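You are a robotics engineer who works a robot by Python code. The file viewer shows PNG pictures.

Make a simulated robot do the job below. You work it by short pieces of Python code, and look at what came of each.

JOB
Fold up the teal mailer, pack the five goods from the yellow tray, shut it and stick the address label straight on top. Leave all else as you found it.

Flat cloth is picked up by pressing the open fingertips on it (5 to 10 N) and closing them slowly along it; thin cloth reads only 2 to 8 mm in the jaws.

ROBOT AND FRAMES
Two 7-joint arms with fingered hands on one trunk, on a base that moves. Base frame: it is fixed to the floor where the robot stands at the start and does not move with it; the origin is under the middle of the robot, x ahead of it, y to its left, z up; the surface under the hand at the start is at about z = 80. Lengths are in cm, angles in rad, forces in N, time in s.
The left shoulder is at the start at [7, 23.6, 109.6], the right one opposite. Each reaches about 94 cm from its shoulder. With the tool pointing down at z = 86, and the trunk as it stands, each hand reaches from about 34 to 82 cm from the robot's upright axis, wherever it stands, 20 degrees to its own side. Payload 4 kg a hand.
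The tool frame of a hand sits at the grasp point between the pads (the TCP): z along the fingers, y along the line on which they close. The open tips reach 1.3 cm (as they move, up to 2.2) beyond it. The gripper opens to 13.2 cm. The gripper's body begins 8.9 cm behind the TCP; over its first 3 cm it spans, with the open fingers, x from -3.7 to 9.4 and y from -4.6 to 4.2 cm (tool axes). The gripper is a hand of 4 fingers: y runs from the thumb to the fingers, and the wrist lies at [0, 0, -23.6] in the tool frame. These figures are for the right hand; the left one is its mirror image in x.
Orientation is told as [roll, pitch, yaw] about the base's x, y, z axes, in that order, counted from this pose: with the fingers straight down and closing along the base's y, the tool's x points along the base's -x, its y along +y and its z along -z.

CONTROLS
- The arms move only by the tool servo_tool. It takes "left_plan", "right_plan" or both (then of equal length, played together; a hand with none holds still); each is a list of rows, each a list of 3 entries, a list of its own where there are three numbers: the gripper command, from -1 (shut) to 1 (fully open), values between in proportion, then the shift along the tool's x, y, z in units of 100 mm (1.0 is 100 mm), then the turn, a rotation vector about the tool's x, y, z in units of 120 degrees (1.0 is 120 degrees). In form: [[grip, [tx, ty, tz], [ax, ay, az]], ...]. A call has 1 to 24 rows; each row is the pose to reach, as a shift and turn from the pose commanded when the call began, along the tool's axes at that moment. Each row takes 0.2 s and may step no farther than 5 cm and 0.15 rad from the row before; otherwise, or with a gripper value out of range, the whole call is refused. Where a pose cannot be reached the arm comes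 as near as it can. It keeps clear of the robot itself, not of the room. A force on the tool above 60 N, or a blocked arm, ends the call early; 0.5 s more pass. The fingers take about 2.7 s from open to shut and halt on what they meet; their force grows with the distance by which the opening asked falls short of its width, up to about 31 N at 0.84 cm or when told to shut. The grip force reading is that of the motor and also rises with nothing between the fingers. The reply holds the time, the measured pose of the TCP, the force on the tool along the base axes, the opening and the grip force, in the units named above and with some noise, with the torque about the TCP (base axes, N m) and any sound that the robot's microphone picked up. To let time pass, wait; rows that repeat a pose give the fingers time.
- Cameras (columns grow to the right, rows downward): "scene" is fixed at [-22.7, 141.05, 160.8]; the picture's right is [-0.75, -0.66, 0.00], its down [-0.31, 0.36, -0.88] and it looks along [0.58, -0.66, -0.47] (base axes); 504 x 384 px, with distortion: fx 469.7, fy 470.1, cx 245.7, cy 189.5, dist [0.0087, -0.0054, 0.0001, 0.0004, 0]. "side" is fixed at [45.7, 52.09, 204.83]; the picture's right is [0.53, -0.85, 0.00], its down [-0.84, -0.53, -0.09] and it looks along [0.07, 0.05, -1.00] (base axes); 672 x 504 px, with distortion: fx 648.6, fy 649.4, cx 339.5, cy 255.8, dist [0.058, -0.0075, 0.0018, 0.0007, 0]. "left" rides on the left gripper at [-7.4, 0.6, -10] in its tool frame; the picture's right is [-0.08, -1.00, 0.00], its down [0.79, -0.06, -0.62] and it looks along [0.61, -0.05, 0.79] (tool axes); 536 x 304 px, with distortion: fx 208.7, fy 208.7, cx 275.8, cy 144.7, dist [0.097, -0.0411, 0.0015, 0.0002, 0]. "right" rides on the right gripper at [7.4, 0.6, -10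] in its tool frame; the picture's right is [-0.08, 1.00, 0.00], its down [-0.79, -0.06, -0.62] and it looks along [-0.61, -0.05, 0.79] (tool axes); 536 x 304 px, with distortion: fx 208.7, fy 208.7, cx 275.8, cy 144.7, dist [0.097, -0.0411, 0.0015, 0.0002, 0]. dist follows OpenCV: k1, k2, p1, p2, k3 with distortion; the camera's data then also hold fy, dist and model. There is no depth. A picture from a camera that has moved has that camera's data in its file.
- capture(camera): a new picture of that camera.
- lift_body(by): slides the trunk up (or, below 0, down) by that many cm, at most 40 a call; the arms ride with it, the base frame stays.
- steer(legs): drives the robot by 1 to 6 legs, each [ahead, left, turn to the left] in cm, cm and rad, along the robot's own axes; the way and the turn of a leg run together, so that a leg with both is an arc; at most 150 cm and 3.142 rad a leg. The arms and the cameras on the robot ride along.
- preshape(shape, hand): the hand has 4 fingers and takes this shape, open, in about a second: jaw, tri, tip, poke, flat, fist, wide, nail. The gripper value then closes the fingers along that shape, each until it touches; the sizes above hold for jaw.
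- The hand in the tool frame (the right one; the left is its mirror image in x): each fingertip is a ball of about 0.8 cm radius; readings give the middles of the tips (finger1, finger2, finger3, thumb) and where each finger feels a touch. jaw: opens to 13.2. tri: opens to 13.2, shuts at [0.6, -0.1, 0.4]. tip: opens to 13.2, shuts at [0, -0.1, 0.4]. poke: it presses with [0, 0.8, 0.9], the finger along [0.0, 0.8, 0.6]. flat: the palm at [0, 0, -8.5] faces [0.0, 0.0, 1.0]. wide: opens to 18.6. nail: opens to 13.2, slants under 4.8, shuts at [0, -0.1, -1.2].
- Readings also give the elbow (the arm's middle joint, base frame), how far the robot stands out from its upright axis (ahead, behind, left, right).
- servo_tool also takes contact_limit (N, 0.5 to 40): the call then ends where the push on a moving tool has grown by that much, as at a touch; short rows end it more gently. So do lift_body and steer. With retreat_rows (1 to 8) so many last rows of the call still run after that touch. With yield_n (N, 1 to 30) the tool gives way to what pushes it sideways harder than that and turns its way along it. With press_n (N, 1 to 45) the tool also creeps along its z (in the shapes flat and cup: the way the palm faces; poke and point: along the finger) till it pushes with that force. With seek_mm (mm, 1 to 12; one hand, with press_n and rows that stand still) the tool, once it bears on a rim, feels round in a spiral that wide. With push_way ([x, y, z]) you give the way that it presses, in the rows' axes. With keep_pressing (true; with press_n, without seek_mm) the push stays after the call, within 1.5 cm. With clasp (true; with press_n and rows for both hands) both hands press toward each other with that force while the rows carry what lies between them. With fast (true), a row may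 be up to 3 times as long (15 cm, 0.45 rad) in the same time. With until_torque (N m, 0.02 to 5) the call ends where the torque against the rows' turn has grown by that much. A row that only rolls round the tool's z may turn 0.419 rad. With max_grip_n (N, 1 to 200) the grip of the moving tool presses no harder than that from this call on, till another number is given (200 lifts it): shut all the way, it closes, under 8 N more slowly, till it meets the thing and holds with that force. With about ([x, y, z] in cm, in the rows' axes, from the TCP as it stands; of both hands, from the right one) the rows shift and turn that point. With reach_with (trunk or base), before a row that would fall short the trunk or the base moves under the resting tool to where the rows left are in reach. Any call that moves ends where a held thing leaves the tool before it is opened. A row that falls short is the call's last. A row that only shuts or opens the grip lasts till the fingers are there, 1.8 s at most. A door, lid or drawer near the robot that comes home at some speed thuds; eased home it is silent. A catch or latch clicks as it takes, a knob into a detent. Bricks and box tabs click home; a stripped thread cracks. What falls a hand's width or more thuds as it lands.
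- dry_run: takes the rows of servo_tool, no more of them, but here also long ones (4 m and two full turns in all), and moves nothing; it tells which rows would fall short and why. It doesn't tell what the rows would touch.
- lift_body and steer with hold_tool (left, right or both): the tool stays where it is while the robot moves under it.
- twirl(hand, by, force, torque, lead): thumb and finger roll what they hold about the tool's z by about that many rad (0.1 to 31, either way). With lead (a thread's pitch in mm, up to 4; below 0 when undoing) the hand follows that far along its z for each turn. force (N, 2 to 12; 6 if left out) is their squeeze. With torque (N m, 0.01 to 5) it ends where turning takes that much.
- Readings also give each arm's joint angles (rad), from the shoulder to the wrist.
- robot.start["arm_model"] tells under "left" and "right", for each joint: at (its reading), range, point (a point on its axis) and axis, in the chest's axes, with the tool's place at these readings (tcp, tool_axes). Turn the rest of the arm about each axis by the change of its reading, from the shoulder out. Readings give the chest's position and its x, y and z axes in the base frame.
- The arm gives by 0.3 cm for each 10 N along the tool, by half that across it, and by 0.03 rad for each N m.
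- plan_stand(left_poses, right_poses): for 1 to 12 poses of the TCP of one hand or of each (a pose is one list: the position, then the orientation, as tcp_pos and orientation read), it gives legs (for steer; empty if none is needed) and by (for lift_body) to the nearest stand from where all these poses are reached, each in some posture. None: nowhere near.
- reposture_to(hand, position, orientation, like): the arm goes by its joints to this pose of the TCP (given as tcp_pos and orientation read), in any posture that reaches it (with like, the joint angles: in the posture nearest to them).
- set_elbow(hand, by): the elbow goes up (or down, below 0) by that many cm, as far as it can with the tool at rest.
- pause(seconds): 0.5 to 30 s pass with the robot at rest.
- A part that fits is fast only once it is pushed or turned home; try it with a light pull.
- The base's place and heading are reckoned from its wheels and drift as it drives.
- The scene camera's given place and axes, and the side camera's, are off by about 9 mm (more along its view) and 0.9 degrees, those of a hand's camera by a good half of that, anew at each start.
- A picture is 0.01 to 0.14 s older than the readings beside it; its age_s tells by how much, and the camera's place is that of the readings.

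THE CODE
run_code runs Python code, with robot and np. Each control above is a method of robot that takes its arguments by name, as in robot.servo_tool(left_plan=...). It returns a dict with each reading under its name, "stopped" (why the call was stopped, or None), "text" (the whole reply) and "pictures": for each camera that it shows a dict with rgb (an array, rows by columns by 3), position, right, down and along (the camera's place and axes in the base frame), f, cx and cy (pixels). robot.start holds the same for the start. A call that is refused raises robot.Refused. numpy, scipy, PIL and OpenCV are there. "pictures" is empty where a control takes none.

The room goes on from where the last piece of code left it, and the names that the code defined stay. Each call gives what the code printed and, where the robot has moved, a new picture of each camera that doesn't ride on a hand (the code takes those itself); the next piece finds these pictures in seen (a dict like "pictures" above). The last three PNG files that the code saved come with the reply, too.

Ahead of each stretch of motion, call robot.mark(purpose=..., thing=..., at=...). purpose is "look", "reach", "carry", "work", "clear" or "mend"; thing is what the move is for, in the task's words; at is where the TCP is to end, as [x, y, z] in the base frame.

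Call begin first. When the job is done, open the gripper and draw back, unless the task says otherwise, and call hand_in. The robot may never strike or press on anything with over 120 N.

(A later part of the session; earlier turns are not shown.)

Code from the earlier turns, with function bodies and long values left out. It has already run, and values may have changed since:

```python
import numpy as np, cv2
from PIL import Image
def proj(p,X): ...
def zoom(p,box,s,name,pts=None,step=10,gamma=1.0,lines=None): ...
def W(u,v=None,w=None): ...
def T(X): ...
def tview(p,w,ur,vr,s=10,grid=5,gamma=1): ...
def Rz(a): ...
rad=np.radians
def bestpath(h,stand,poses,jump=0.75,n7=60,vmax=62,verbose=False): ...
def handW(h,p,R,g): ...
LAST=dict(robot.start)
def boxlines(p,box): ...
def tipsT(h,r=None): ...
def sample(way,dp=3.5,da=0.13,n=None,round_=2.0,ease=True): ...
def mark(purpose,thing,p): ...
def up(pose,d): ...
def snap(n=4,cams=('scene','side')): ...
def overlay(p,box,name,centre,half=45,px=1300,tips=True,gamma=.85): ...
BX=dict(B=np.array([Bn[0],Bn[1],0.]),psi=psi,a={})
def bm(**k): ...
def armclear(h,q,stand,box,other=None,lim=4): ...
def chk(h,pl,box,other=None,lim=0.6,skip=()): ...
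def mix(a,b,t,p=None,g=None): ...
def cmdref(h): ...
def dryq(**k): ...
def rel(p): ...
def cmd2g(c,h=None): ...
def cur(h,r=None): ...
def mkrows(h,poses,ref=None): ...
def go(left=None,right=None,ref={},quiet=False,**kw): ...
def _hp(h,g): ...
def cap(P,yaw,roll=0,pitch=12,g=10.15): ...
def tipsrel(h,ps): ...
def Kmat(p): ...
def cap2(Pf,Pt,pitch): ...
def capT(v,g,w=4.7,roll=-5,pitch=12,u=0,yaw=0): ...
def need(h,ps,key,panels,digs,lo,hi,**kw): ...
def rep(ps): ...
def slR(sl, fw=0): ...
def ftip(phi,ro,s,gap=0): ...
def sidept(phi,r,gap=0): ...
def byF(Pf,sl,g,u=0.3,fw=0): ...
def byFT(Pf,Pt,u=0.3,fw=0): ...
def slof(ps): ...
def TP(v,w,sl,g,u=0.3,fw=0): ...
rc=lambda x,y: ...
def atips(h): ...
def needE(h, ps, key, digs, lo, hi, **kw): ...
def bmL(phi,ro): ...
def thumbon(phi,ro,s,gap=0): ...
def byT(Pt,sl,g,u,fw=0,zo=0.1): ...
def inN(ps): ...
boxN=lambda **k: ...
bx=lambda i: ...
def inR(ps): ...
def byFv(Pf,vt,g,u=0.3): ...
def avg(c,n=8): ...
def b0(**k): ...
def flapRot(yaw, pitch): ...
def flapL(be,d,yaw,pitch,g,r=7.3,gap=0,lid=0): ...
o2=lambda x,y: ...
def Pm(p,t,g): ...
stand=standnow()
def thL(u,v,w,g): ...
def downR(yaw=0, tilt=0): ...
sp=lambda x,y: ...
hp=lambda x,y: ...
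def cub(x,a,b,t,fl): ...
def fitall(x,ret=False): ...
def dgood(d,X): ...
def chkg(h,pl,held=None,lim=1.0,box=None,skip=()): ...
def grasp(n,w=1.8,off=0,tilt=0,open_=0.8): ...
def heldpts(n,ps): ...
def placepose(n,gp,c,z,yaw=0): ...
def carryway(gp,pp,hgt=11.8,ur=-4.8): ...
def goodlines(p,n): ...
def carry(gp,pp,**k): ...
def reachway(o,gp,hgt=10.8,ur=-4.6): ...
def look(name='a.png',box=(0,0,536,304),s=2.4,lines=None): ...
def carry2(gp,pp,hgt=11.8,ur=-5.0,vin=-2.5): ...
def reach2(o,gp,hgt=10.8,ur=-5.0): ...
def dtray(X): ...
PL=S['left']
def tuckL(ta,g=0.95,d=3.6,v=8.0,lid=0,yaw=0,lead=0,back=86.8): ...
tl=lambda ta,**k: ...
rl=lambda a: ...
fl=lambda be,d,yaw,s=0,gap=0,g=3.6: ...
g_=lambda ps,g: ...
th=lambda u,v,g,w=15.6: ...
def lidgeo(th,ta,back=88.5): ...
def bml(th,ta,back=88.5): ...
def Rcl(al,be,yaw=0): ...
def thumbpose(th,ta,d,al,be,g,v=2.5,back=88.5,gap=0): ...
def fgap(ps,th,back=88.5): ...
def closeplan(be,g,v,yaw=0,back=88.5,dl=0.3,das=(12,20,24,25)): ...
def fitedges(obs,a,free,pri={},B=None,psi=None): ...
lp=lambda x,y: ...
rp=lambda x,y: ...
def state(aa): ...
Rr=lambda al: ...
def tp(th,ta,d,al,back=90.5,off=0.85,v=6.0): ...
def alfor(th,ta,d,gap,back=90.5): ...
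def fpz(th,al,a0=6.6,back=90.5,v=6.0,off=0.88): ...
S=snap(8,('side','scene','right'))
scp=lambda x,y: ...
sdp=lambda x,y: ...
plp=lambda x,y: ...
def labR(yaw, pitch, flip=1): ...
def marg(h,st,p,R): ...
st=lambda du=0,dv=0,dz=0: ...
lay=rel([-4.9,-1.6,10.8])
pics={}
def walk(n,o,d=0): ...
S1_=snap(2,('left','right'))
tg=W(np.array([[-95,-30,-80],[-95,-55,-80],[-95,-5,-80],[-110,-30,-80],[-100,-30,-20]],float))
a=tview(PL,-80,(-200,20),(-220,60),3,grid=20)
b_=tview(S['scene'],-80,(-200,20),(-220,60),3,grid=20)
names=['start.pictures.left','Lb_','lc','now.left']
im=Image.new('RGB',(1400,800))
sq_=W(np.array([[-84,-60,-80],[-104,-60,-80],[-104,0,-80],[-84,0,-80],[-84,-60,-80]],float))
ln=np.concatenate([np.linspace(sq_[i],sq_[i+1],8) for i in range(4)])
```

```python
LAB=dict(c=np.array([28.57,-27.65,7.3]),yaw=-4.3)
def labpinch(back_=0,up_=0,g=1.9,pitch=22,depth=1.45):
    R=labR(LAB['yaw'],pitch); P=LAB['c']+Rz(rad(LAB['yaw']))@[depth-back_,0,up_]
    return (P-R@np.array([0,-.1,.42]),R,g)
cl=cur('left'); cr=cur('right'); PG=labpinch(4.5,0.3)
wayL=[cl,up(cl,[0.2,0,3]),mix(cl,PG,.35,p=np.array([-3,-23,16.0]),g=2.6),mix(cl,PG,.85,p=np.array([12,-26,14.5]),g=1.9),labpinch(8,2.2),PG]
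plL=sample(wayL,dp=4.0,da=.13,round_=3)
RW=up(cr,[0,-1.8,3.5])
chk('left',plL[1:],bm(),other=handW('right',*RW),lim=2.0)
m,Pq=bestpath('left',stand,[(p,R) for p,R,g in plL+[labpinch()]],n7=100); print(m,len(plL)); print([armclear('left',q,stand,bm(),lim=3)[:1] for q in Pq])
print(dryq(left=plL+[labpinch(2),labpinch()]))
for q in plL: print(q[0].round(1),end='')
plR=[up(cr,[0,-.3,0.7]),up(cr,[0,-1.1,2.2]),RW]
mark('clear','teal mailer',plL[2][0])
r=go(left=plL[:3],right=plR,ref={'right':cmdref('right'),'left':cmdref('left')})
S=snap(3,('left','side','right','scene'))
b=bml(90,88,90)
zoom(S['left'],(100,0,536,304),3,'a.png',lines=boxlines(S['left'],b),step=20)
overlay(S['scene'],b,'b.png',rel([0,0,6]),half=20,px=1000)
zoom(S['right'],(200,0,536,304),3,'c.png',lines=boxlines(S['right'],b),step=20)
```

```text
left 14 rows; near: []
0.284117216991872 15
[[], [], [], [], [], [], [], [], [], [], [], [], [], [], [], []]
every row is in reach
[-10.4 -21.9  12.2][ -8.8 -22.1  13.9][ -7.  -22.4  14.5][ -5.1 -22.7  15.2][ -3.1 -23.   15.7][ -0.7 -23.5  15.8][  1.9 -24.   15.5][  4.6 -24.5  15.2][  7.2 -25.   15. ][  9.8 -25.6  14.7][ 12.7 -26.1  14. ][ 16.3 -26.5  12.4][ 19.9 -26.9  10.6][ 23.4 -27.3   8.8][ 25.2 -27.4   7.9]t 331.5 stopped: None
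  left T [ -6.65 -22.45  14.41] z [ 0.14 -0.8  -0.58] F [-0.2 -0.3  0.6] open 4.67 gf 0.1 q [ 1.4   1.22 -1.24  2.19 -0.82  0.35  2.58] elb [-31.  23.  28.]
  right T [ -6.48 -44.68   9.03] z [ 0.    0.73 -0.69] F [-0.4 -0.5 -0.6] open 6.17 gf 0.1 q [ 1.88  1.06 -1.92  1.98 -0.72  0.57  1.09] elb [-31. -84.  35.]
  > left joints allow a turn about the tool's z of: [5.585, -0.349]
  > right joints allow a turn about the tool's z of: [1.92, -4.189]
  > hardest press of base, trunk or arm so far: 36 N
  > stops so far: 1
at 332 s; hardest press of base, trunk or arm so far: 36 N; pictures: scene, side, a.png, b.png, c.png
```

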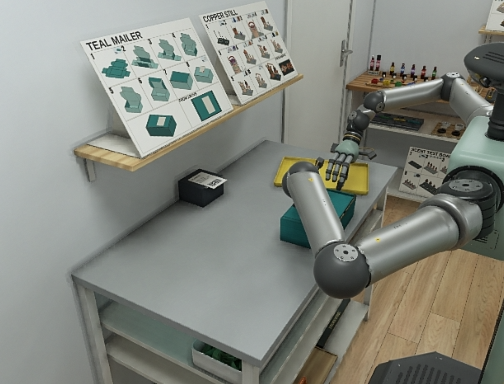

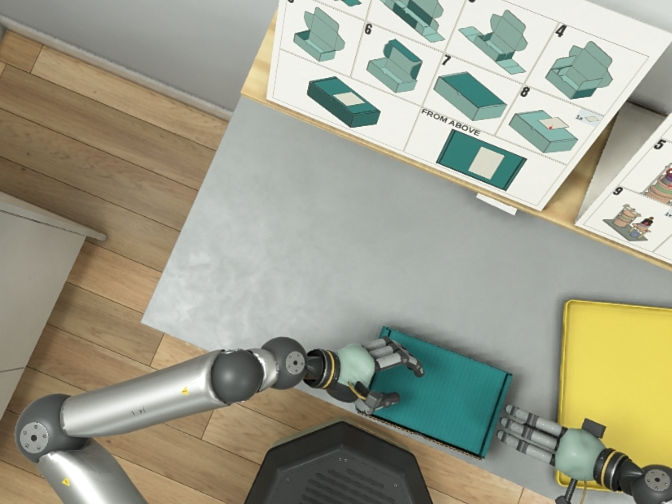

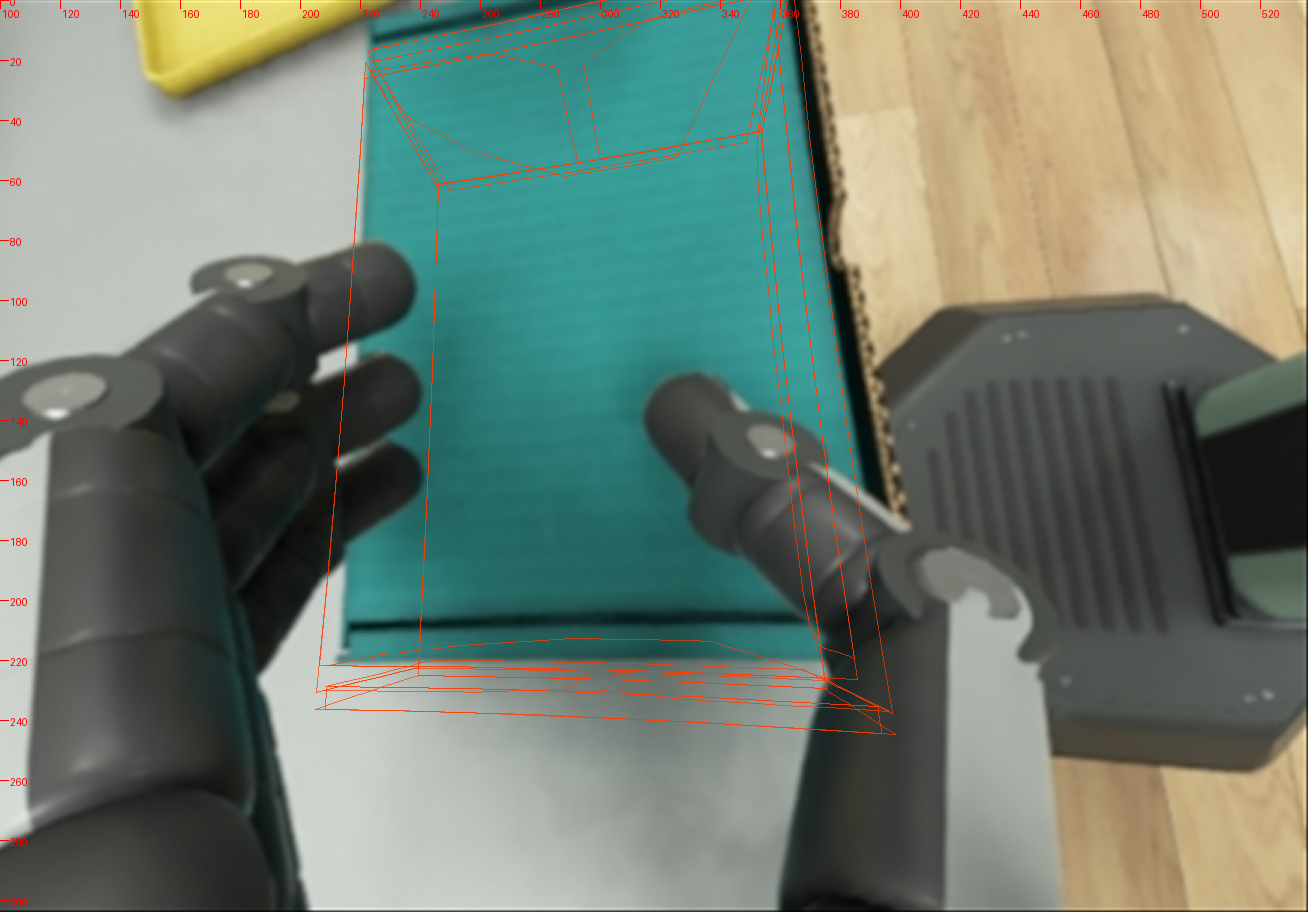

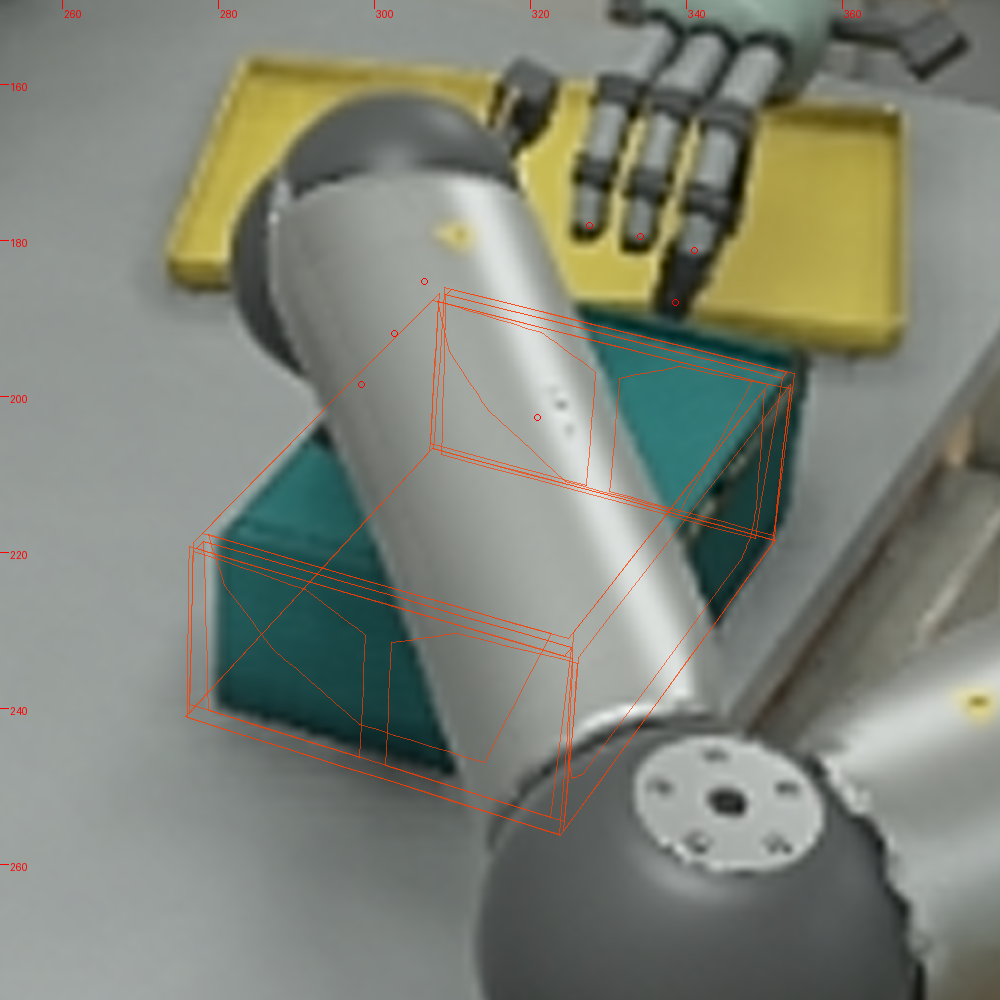

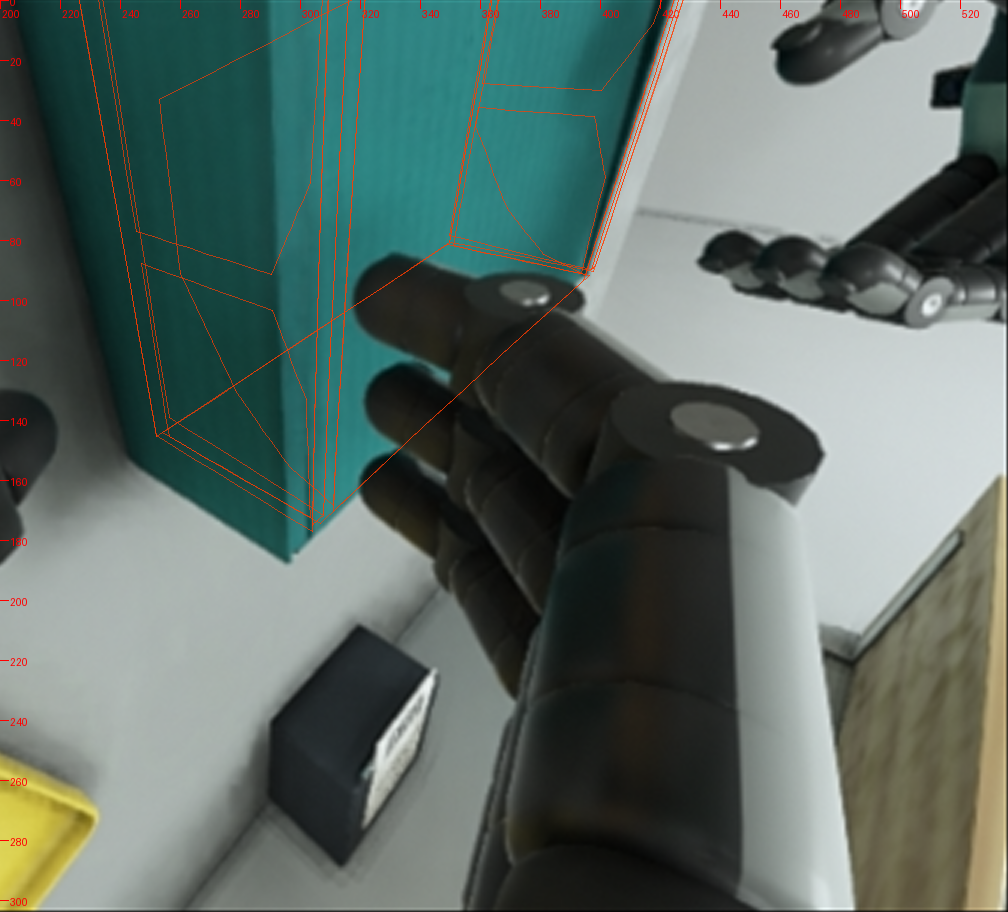

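```python
BX['B']=BX['B']+[-0.3,-1.7,0]
mark('reach','address label',labpinch()[0])
r=go(left=plL[3:],ref={'left':plL[2]})
S=snap(5,('left','side','right','scene'))
def lablines(p,L=11.6,Wd=7.6):
    cs=[(0,-1),(1,-1),(1,1),(0,1),(0,-1)]; a=np.array([[(x0*(1-t)+x1*t)*L,(y0*(1-t)+y1*t)*Wd/2,0] for (x0,y0),(x1,y1) in zip(cs,cs[1:]) for t in np.linspace(0,1,6)])
    return proj(p,W(LAB['c']+a@Rz(rad(LAB['yaw'])).T))
zoom(S['left'],(170,70,390,304),4.5,'a.png',lines=[lablines(S['left'])],pts=proj(S['left'],W(tipsT('left'))),step=10)
overlay(S['side'],bm(),'b.png',rel([0,0,8]),half=18,px=1100,tips=False)
c=proj(S['side'],W(27,-27.6,7))[0]; zoom(S['side'],(c[0]-50,c[1]-35,c[0]+50,c[1]+45),10,'c.png',lines=[lablines(S['side'])],pts=proj(S['side'],W(tipsT('left'))),step=10)
print(tipsT('left').round(2),T(S['left']['position']).round(2))
```

```text
t 334.4 stopped: None
  left T [ 25.36 -27.17   7.56] z [ 0.92 -0.06 -0.39] F [0.6 0.9 0.4] open 2.16 gf 0.1 q [ 1.55  0.44 -1.78  1.52 -0.48 -0.93  2.16] elb [-14.   3.  28.]
  right T [ -6.36 -44.92   9.  ] z [ 0.    0.73 -0.69] F [ 0.2  0.1 -0.6] open 6.28 gf 0.0 q [ 1.9   1.06 -1.94  1.98 -0.71  0.58  1.1 ] elb [-32. -84.  35.]
  > left joints allow a turn about the tool's z of: [5.934, -3.142]
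  > hardest press of base, trunk or arm so far: 36 N
  > stops so far: 1
[[ 26.47 -29.48   9.14]
 [ 26.6  -27.28   9.07]
 [ 26.69 -24.97   9.09]
 [ 24.95 -27.17   5.5 ]] [ 15.71 -33.91  12.15]
at 334 s; hardest press of base, trunk or arm so far: 36 N; pictures: scene, side, a.png, b.png, c.png
```

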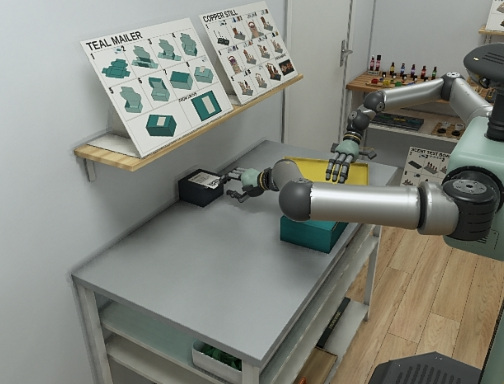

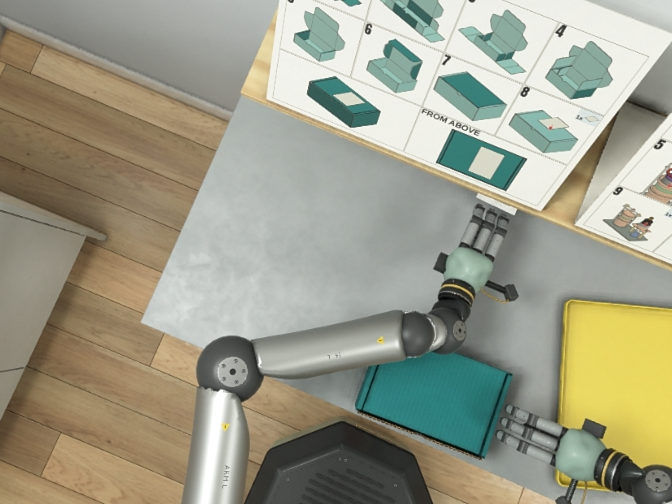

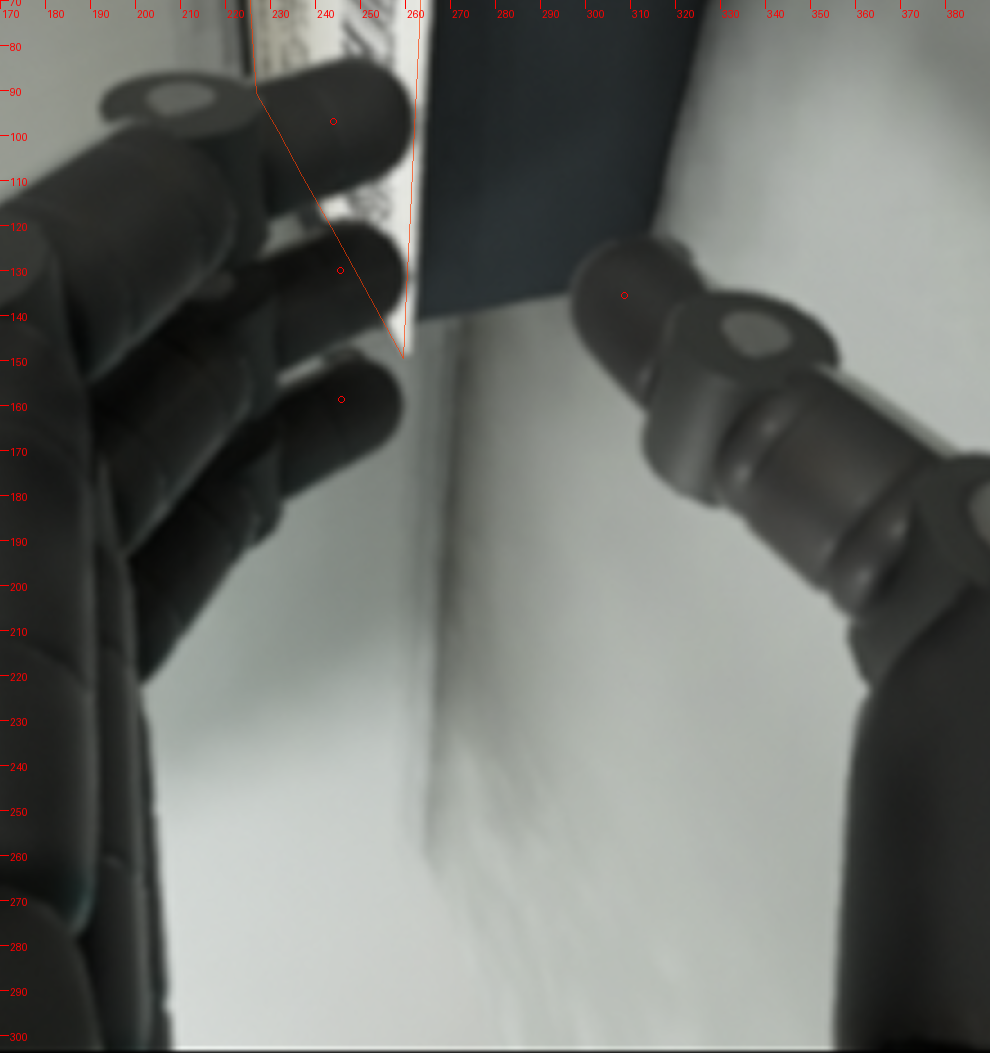

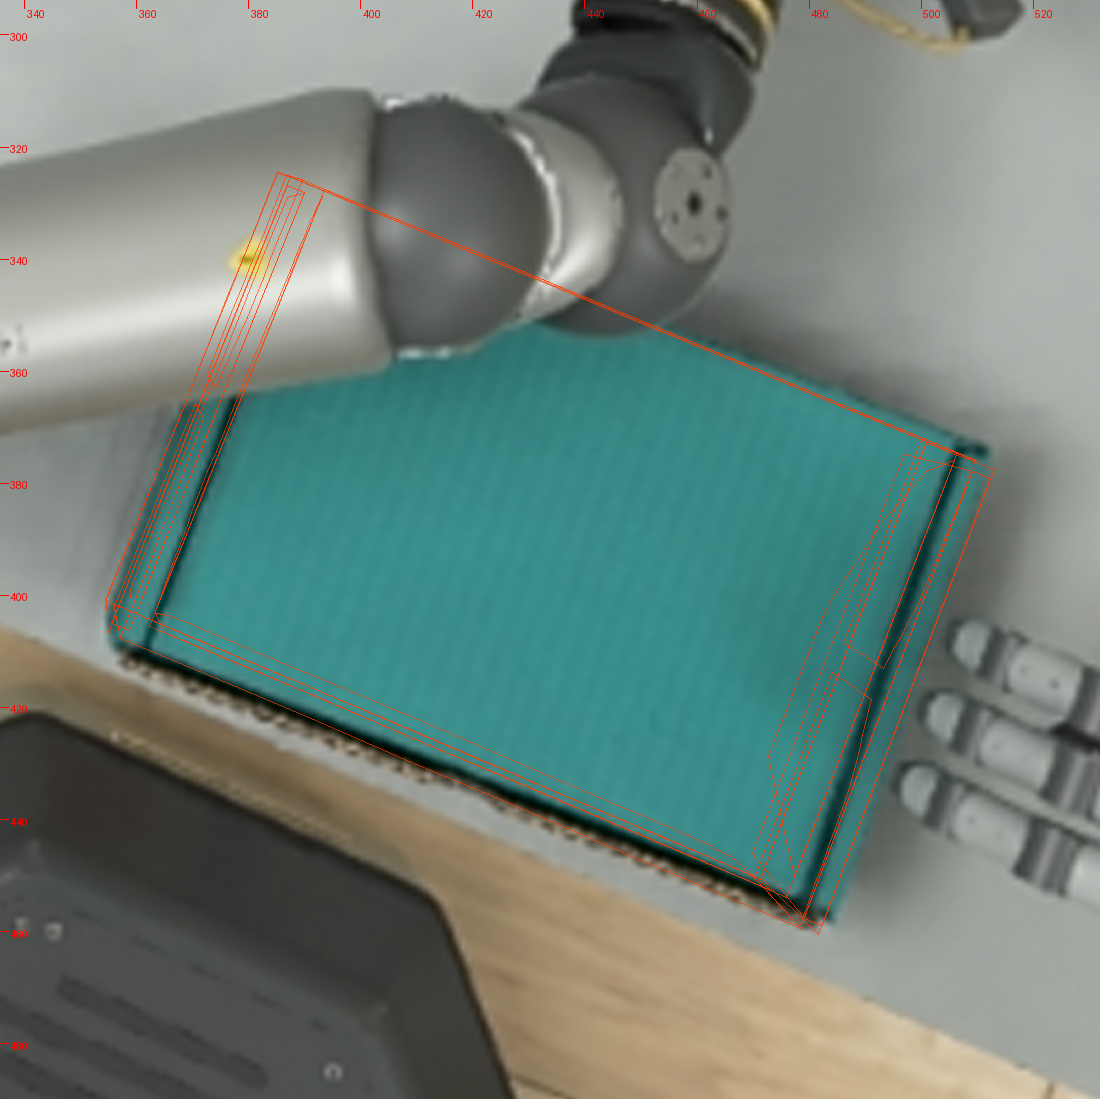

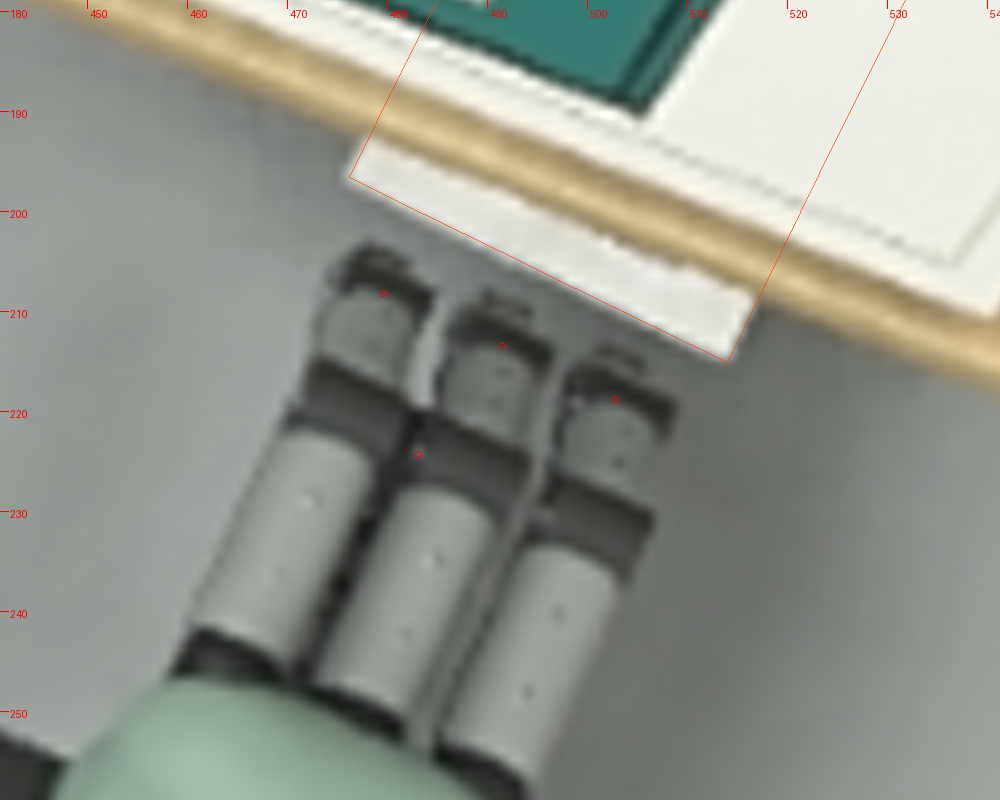

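```python
LAB['c'][2]=7.2
r=go(left=[labpinch(3.4,.1),labpinch(2,0),labpinch(0.7,0),labpinch(0,0)],contact_limit=4); print(tipsT('left').round(2))
S=snap(2,('left',))
zoom(S['left'],(150,0,390,230),4.5,'a.png',lines=[lablines(S['left'])],pts=proj(S['left'],W(tipsT('left'))),step=10)
```

```text
t 337.2 stopped: None
  left T [ 29.73 -27.59   7.5 ] z [ 0.93 -0.07 -0.37] F [ 0.   0.  -0.6] open 2.25 gf 0.1 q [ 1.55  0.36 -1.83  1.32 -0.37 -0.83  2.09] elb [-13.   1.  28.]
  right T [ -6.34 -44.94   8.96] z [ 0.    0.73 -0.69] F [0.2 0.2 0.4] open 6.28 gf 0.0 q [ 1.89  1.06 -1.94  1.98 -0.71  0.57  1.1 ] elb [-32. -84.  35.]
  > left joints allow a turn about the tool's z of: [5.934, -3.142]
  > hardest press of base, trunk or arm so far: 36 N
  > stops so far: 1
[[ 30.79 -29.92   9.08]
 [ 30.88 -27.69   9.17]
 [ 31.04 -25.42   9.08]
 [ 29.37 -27.56   5.43]]
at 337 s; hardest press of base, trunk or arm so far: 36 N; pictures: scene, side, a.png
```

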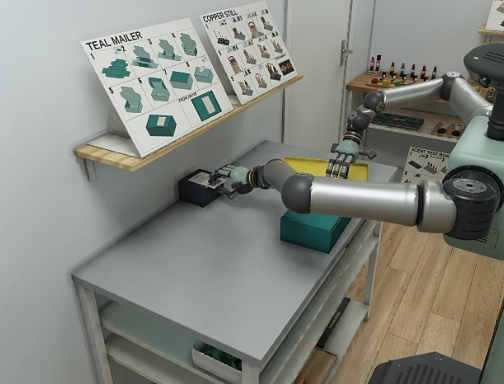

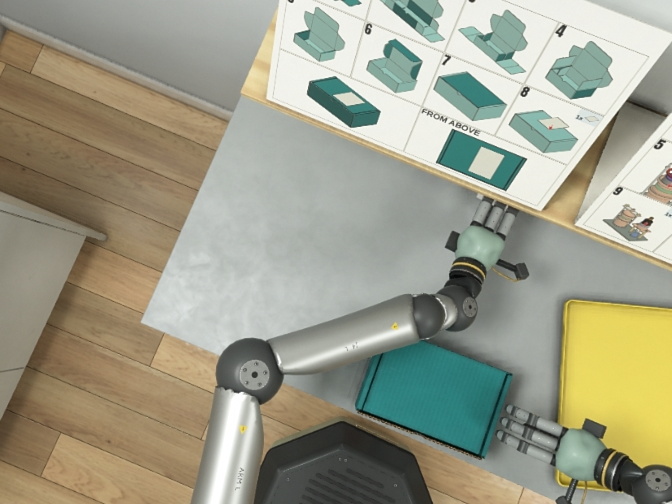

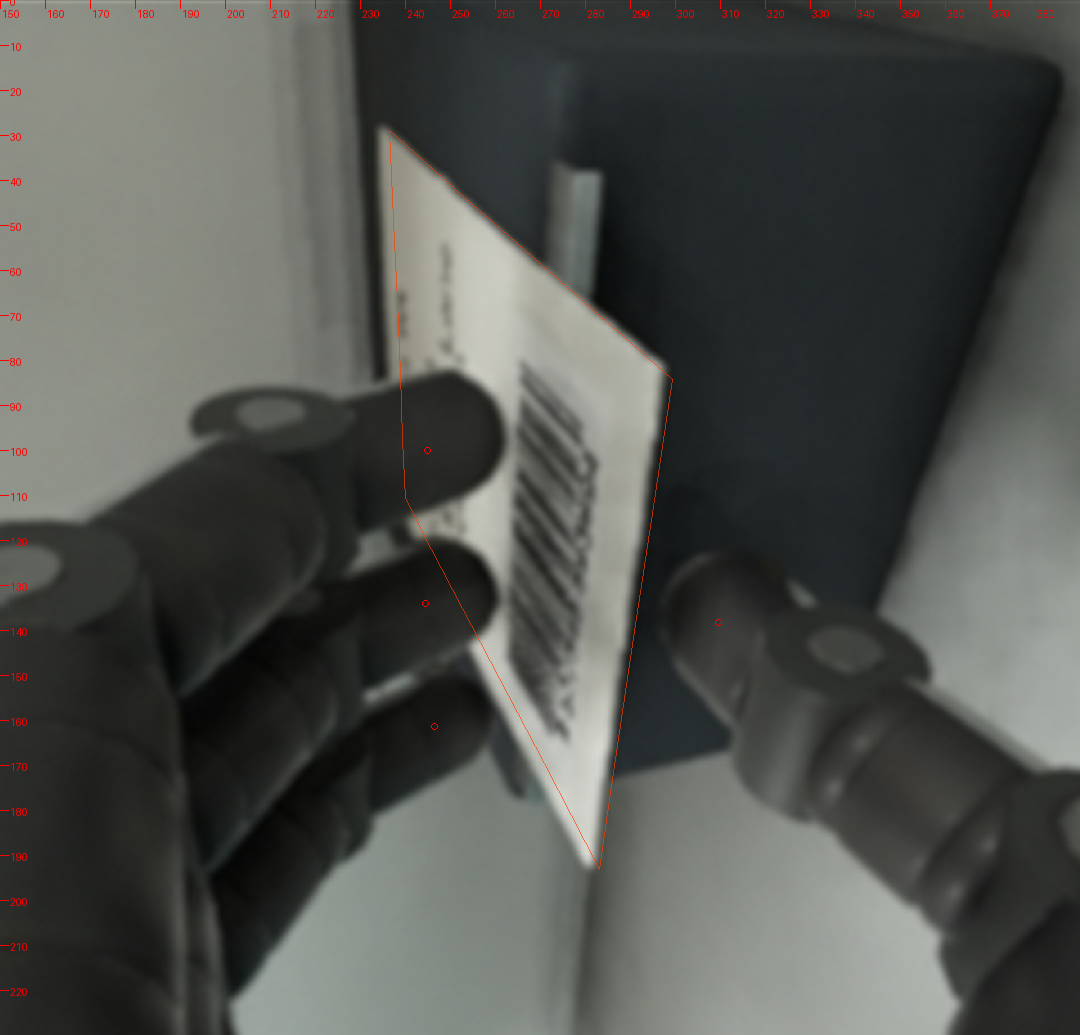

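```python
c0=cur('left')
r=go(left=[(c0[0],c0[1],0.8)]*4,max_grip_n=8); print(tipsT('left').round(2))
S=snap(1,('left','scene'))
zoom(S['left'],(150,0,390,230),4.5,'a.png',lines=[lablines(S['left'])],pts=proj(S['left'],W(tipsT('left'))),step=10)
c=proj(S['scene'],W(32,-27.6,7))[0]; zoom(S['scene'],(c[0]-35,c[1]-25,c[0]+35,c[1]+25),12,'b.png',step=10)
```

```text
t 339.1 stopped: None
  left T [ 29.78 -27.7    7.58] z [ 0.93 -0.07 -0.37] F [-0.3  0.1  3.6] open 0.01 gf 8.6 q [ 1.55  0.36 -1.83  1.32 -0.37 -0.83  2.09] elb [-13.   1.  28.]
  right T [ -6.36 -44.95   8.96] z [ 0.    0.73 -0.69] F [-0.5  0.2 -0.9] open 6.28 gf 0.0 q [ 1.89  1.06 -1.94  1.98 -0.71  0.57  1.1 ] elb [-31. -84.  35.]
  > left_mean force: [-0.22, -0.1, 1.04]
  > left_touch: [[-2.29, 0.32, 0.88], [0.02, 0.31, 0.7], [2.3, 0.27, 0.74], [-0.06, -0.05, 0.02]]
  > right_mean force: [0.04, -0.09, 0.08]
  > left joints allow a turn about the tool's z of: [5.934, -3.142]
  > hardest press of base, trunk or arm so far: 36 N
  > stops so far: 1
[[ 30.37 -30.12   8.23]
 [ 30.55 -27.86   8.25]
 [ 30.77 -25.53   8.19]
 [ 29.77 -27.68   6.74]]
at 339 s; hardest press of base, trunk or arm so far: 36 N; pictures: scene, side, a.png, b.png
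```

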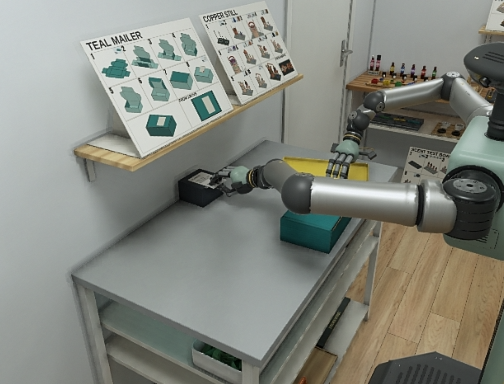

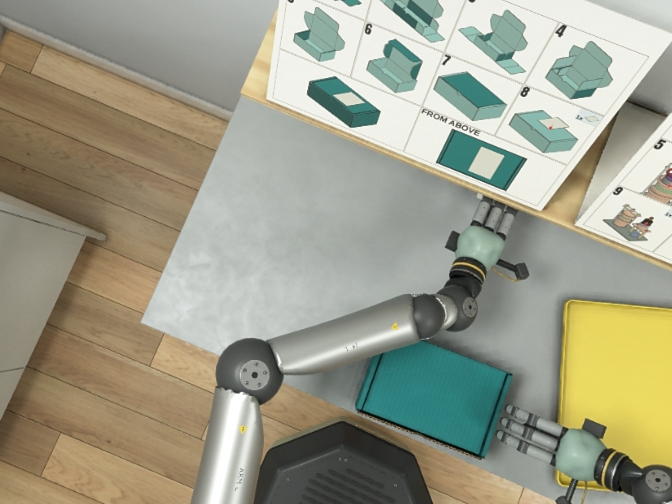

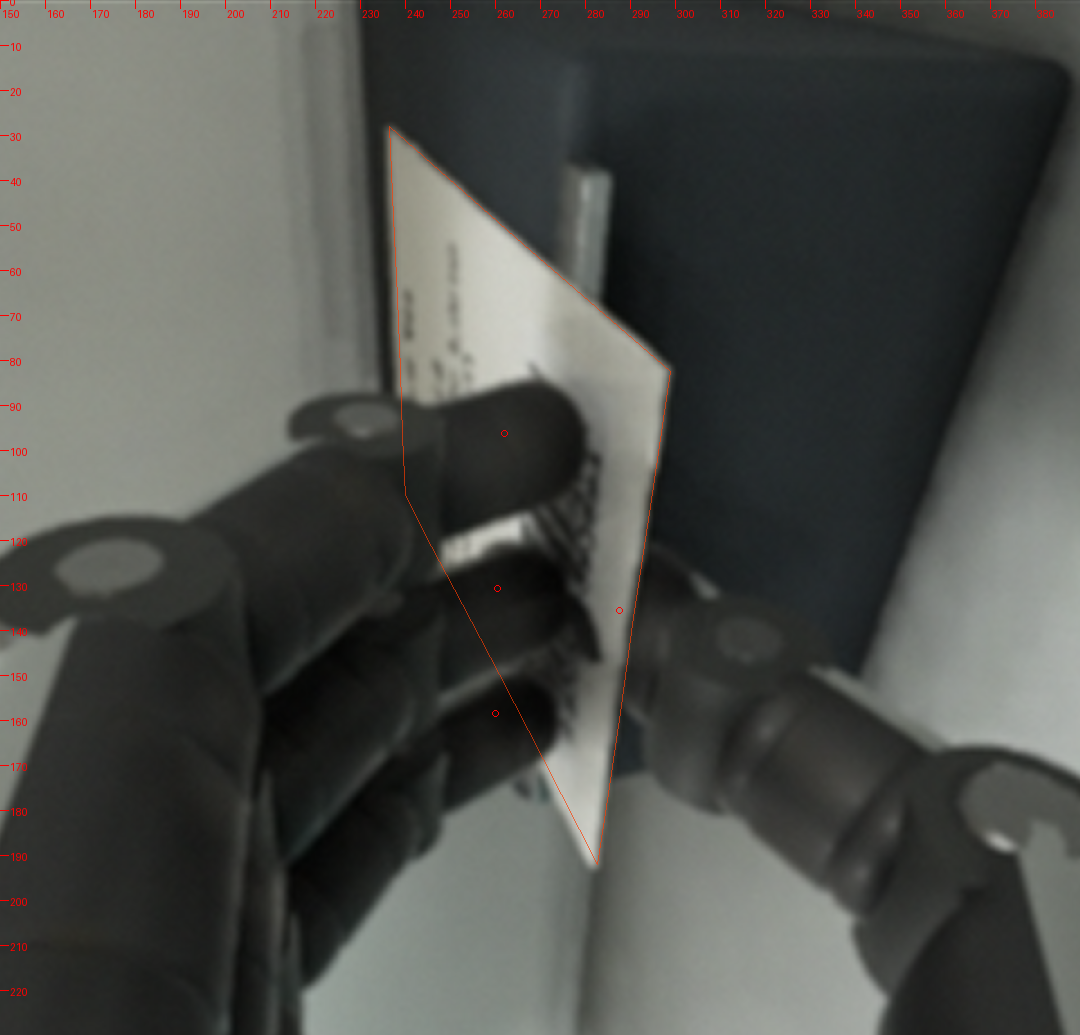

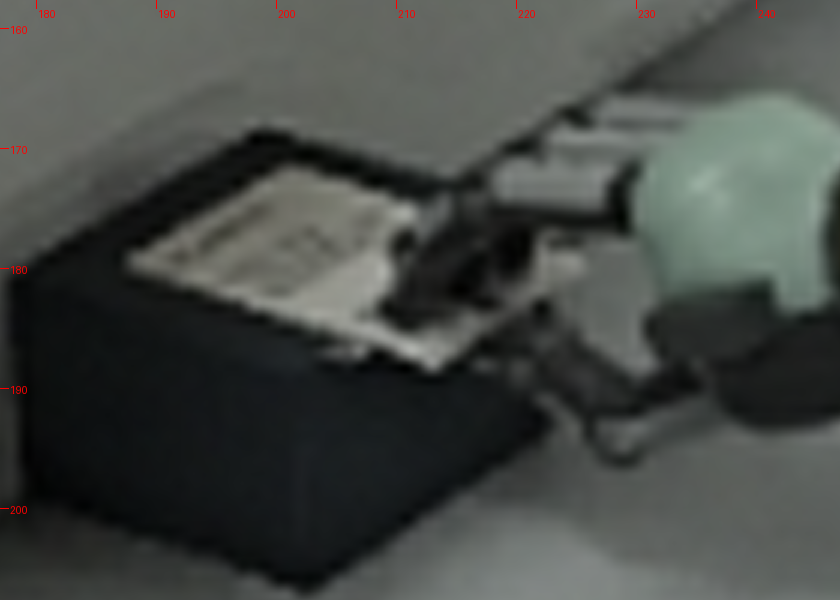

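```python
c0=cur('left'); c0=(c0[0],c0[1],0.8); ax=Rz(rad(LAB['yaw']))
pl=[up(c0,ax@np.array([-b_,0,u_])) for b_,u_ in ((0.03,0.4),(0.12,1.1),(0.3,2.1),(0.7,3.4),(1.5,4.8),(3,6.2))]
mark('carry','address label',rel([-4.5,-1.6,11]))
r=go(left=pl,contact_limit=8); print(tipsT('left').round(2))
S=snap(2,('left','scene'))
zoom(S['left'],(150,0,390,230),4.5,'a.png',pts=proj(S['left'],W(tipsT('left'))),step=10)
c=proj(S['scene'],W(32,-27.6,9))[0]; zoom(S['scene'],(c[0]-35,c[1]-25,c[0]+35,c[1]+25),12,'b.png',step=10)
```

```text
t 342.4 stopped: None
  left T [ 26.74 -27.42  13.75] z [ 0.93 -0.07 -0.37] F [0.7 0.4 0.6] open 0.01 gf 8.5 q [ 1.61  0.44 -1.7   1.49 -0.59 -0.89  2.17] elb [-14.   3.  30.]
  right T [ -6.35 -44.93   8.96] z [ 0.    0.73 -0.69] F [ 0.4  1.  -0.1] open 6.28 gf 0.1 q [ 1.89  1.06 -1.94  1.98 -0.71  0.58  1.1 ] elb [-32. -84.  35.]
  > left_touch: [-, [-0.05, 0.32, 0.4], -, [0.03, 0.2, 0.35]]
  > left joints allow a turn about the tool's z of: [5.934, -3.316]
  > hardest press of base, trunk or arm so far: 36 N
  > stops so far: 1
[[ 26.87 -29.77  13.92]
 [ 27.51 -27.58  14.42]
 [ 27.33 -25.13  13.8 ]
 [ 26.69 -27.38  13.25]]
at 342 s; hardest press of base, trunk or arm so far: 36 N; pictures: scene, side, a.png, b.png
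```

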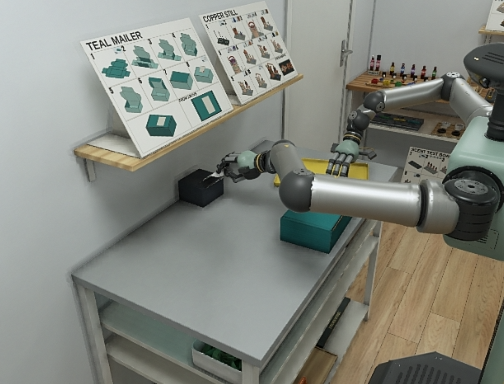

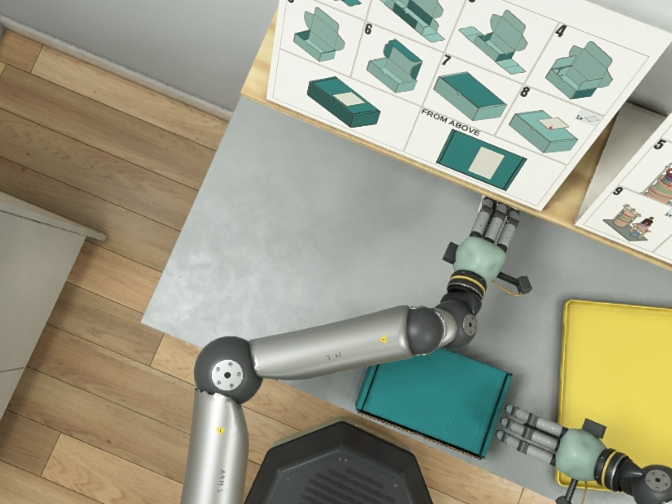

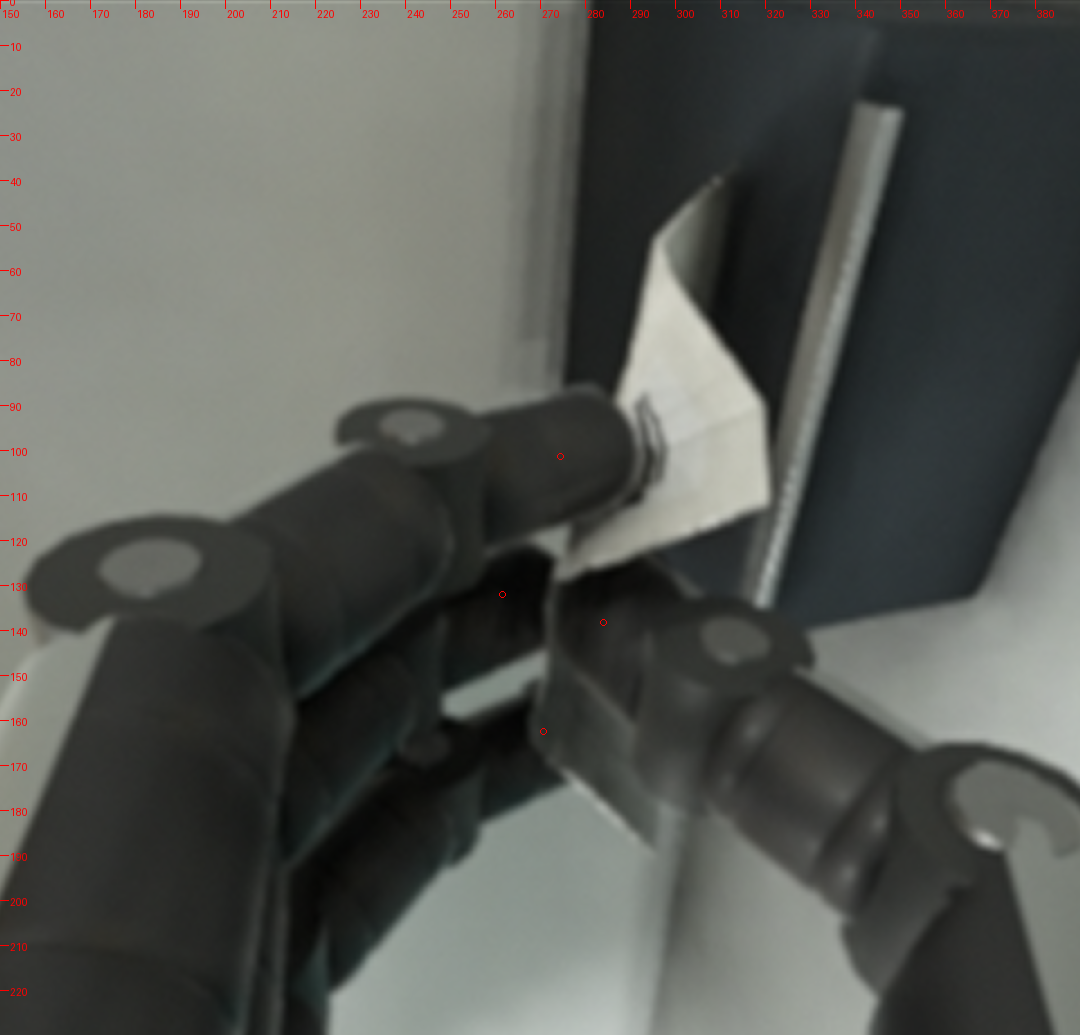

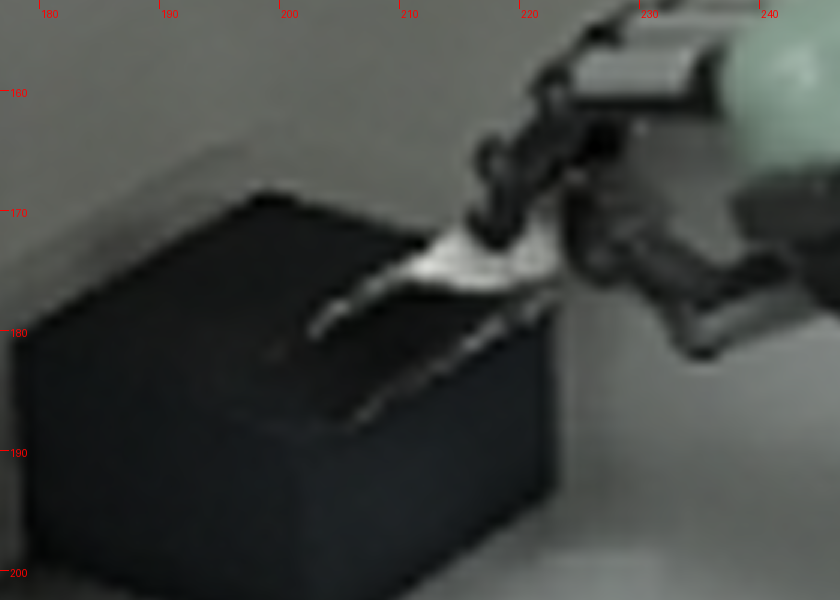

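```python
print(LAST['left_fingertips'])
c0=cur('left'); c0=(c0[0],c0[1],0.8)
pl=[up(c0,ax@np.array([-b_,0,u_])) for b_,u_ in ((0.6,0.6),(2.0,1.5),(4.5,2.6),(7.5,3.4),(10.5,3.8),(12,4.0))]
r=go(left=pl,max_grip_n=3); print(tipsT('left').round(2),LAST['left_fingertips'])
S=snap(4,('left','scene','side'))
zoom(S['left'],(200,0,400,230),4.5,'a.png',pts=proj(S['left'],W(tipsT('left'))),step=10)
c=proj(S['scene'],W(cur('left')[0]+[3,0,-3]))[0]; zoom(S['scene'],(c[0]-35,c[1]-25,c[0]+35,c[1]+25),12,'b.png',step=10)
c=proj(S['side'],W(cur('left')[0]+[3,0,-3]))[0]; zoom(S['side'],(c[0]-50,c[1]-50,c[0]+50,c[1]+50),10,'c.png',step=10)
```

```text
[[-2.34, 0.29, 0.22], [-0.1, 0.91, 0.48], [2.32, 0.18, 0.37], [0.03, -0.48, 0.14]]
t 344.1 stopped: None
  left T [ 14.89 -26.59  17.66] z [ 0.93 -0.07 -0.37] F [ 0.3  1.1 -0.6] open 0.01 gf 2.8 q [ 1.57  0.52 -1.43  1.91 -1.26 -1.11  2.66] elb [-15.   5.  30.]
  right T [ -6.33 -44.93   8.97] z [ 0.    0.73 -0.69] F [-0.5 -0.5 -0.5] open 6.28 gf 0.1 q [ 1.89  1.06 -1.94  1.98 -0.71  0.58  1.1 ] elb [-32. -84.  35.]
  > left_touch: [-, [-0.03, 0.26, 0.43], -, [-0.04, 0.08, 0.44]]
  > left joints allow a turn about the tool's z of: [6.283, -3.84]
  > hardest press of base, trunk or arm so far: 36 N
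  > stops so far: 1
[[ 15.3  -28.91  17.97]
 [ 15.61 -26.62  18.28]
 [ 15.56 -24.36  18.04]
 [ 14.9  -26.58  16.89]] [[-2.28, 0.52, 0.43], [0.03, 0.84, 0.44], [2.27, 0.52, 0.32], [0.0, -0.71, 0.29]]
at 344 s; hardest press of base, trunk or arm so far: 36 N; pictures: scene, side, a.png, b.png, c.png
```

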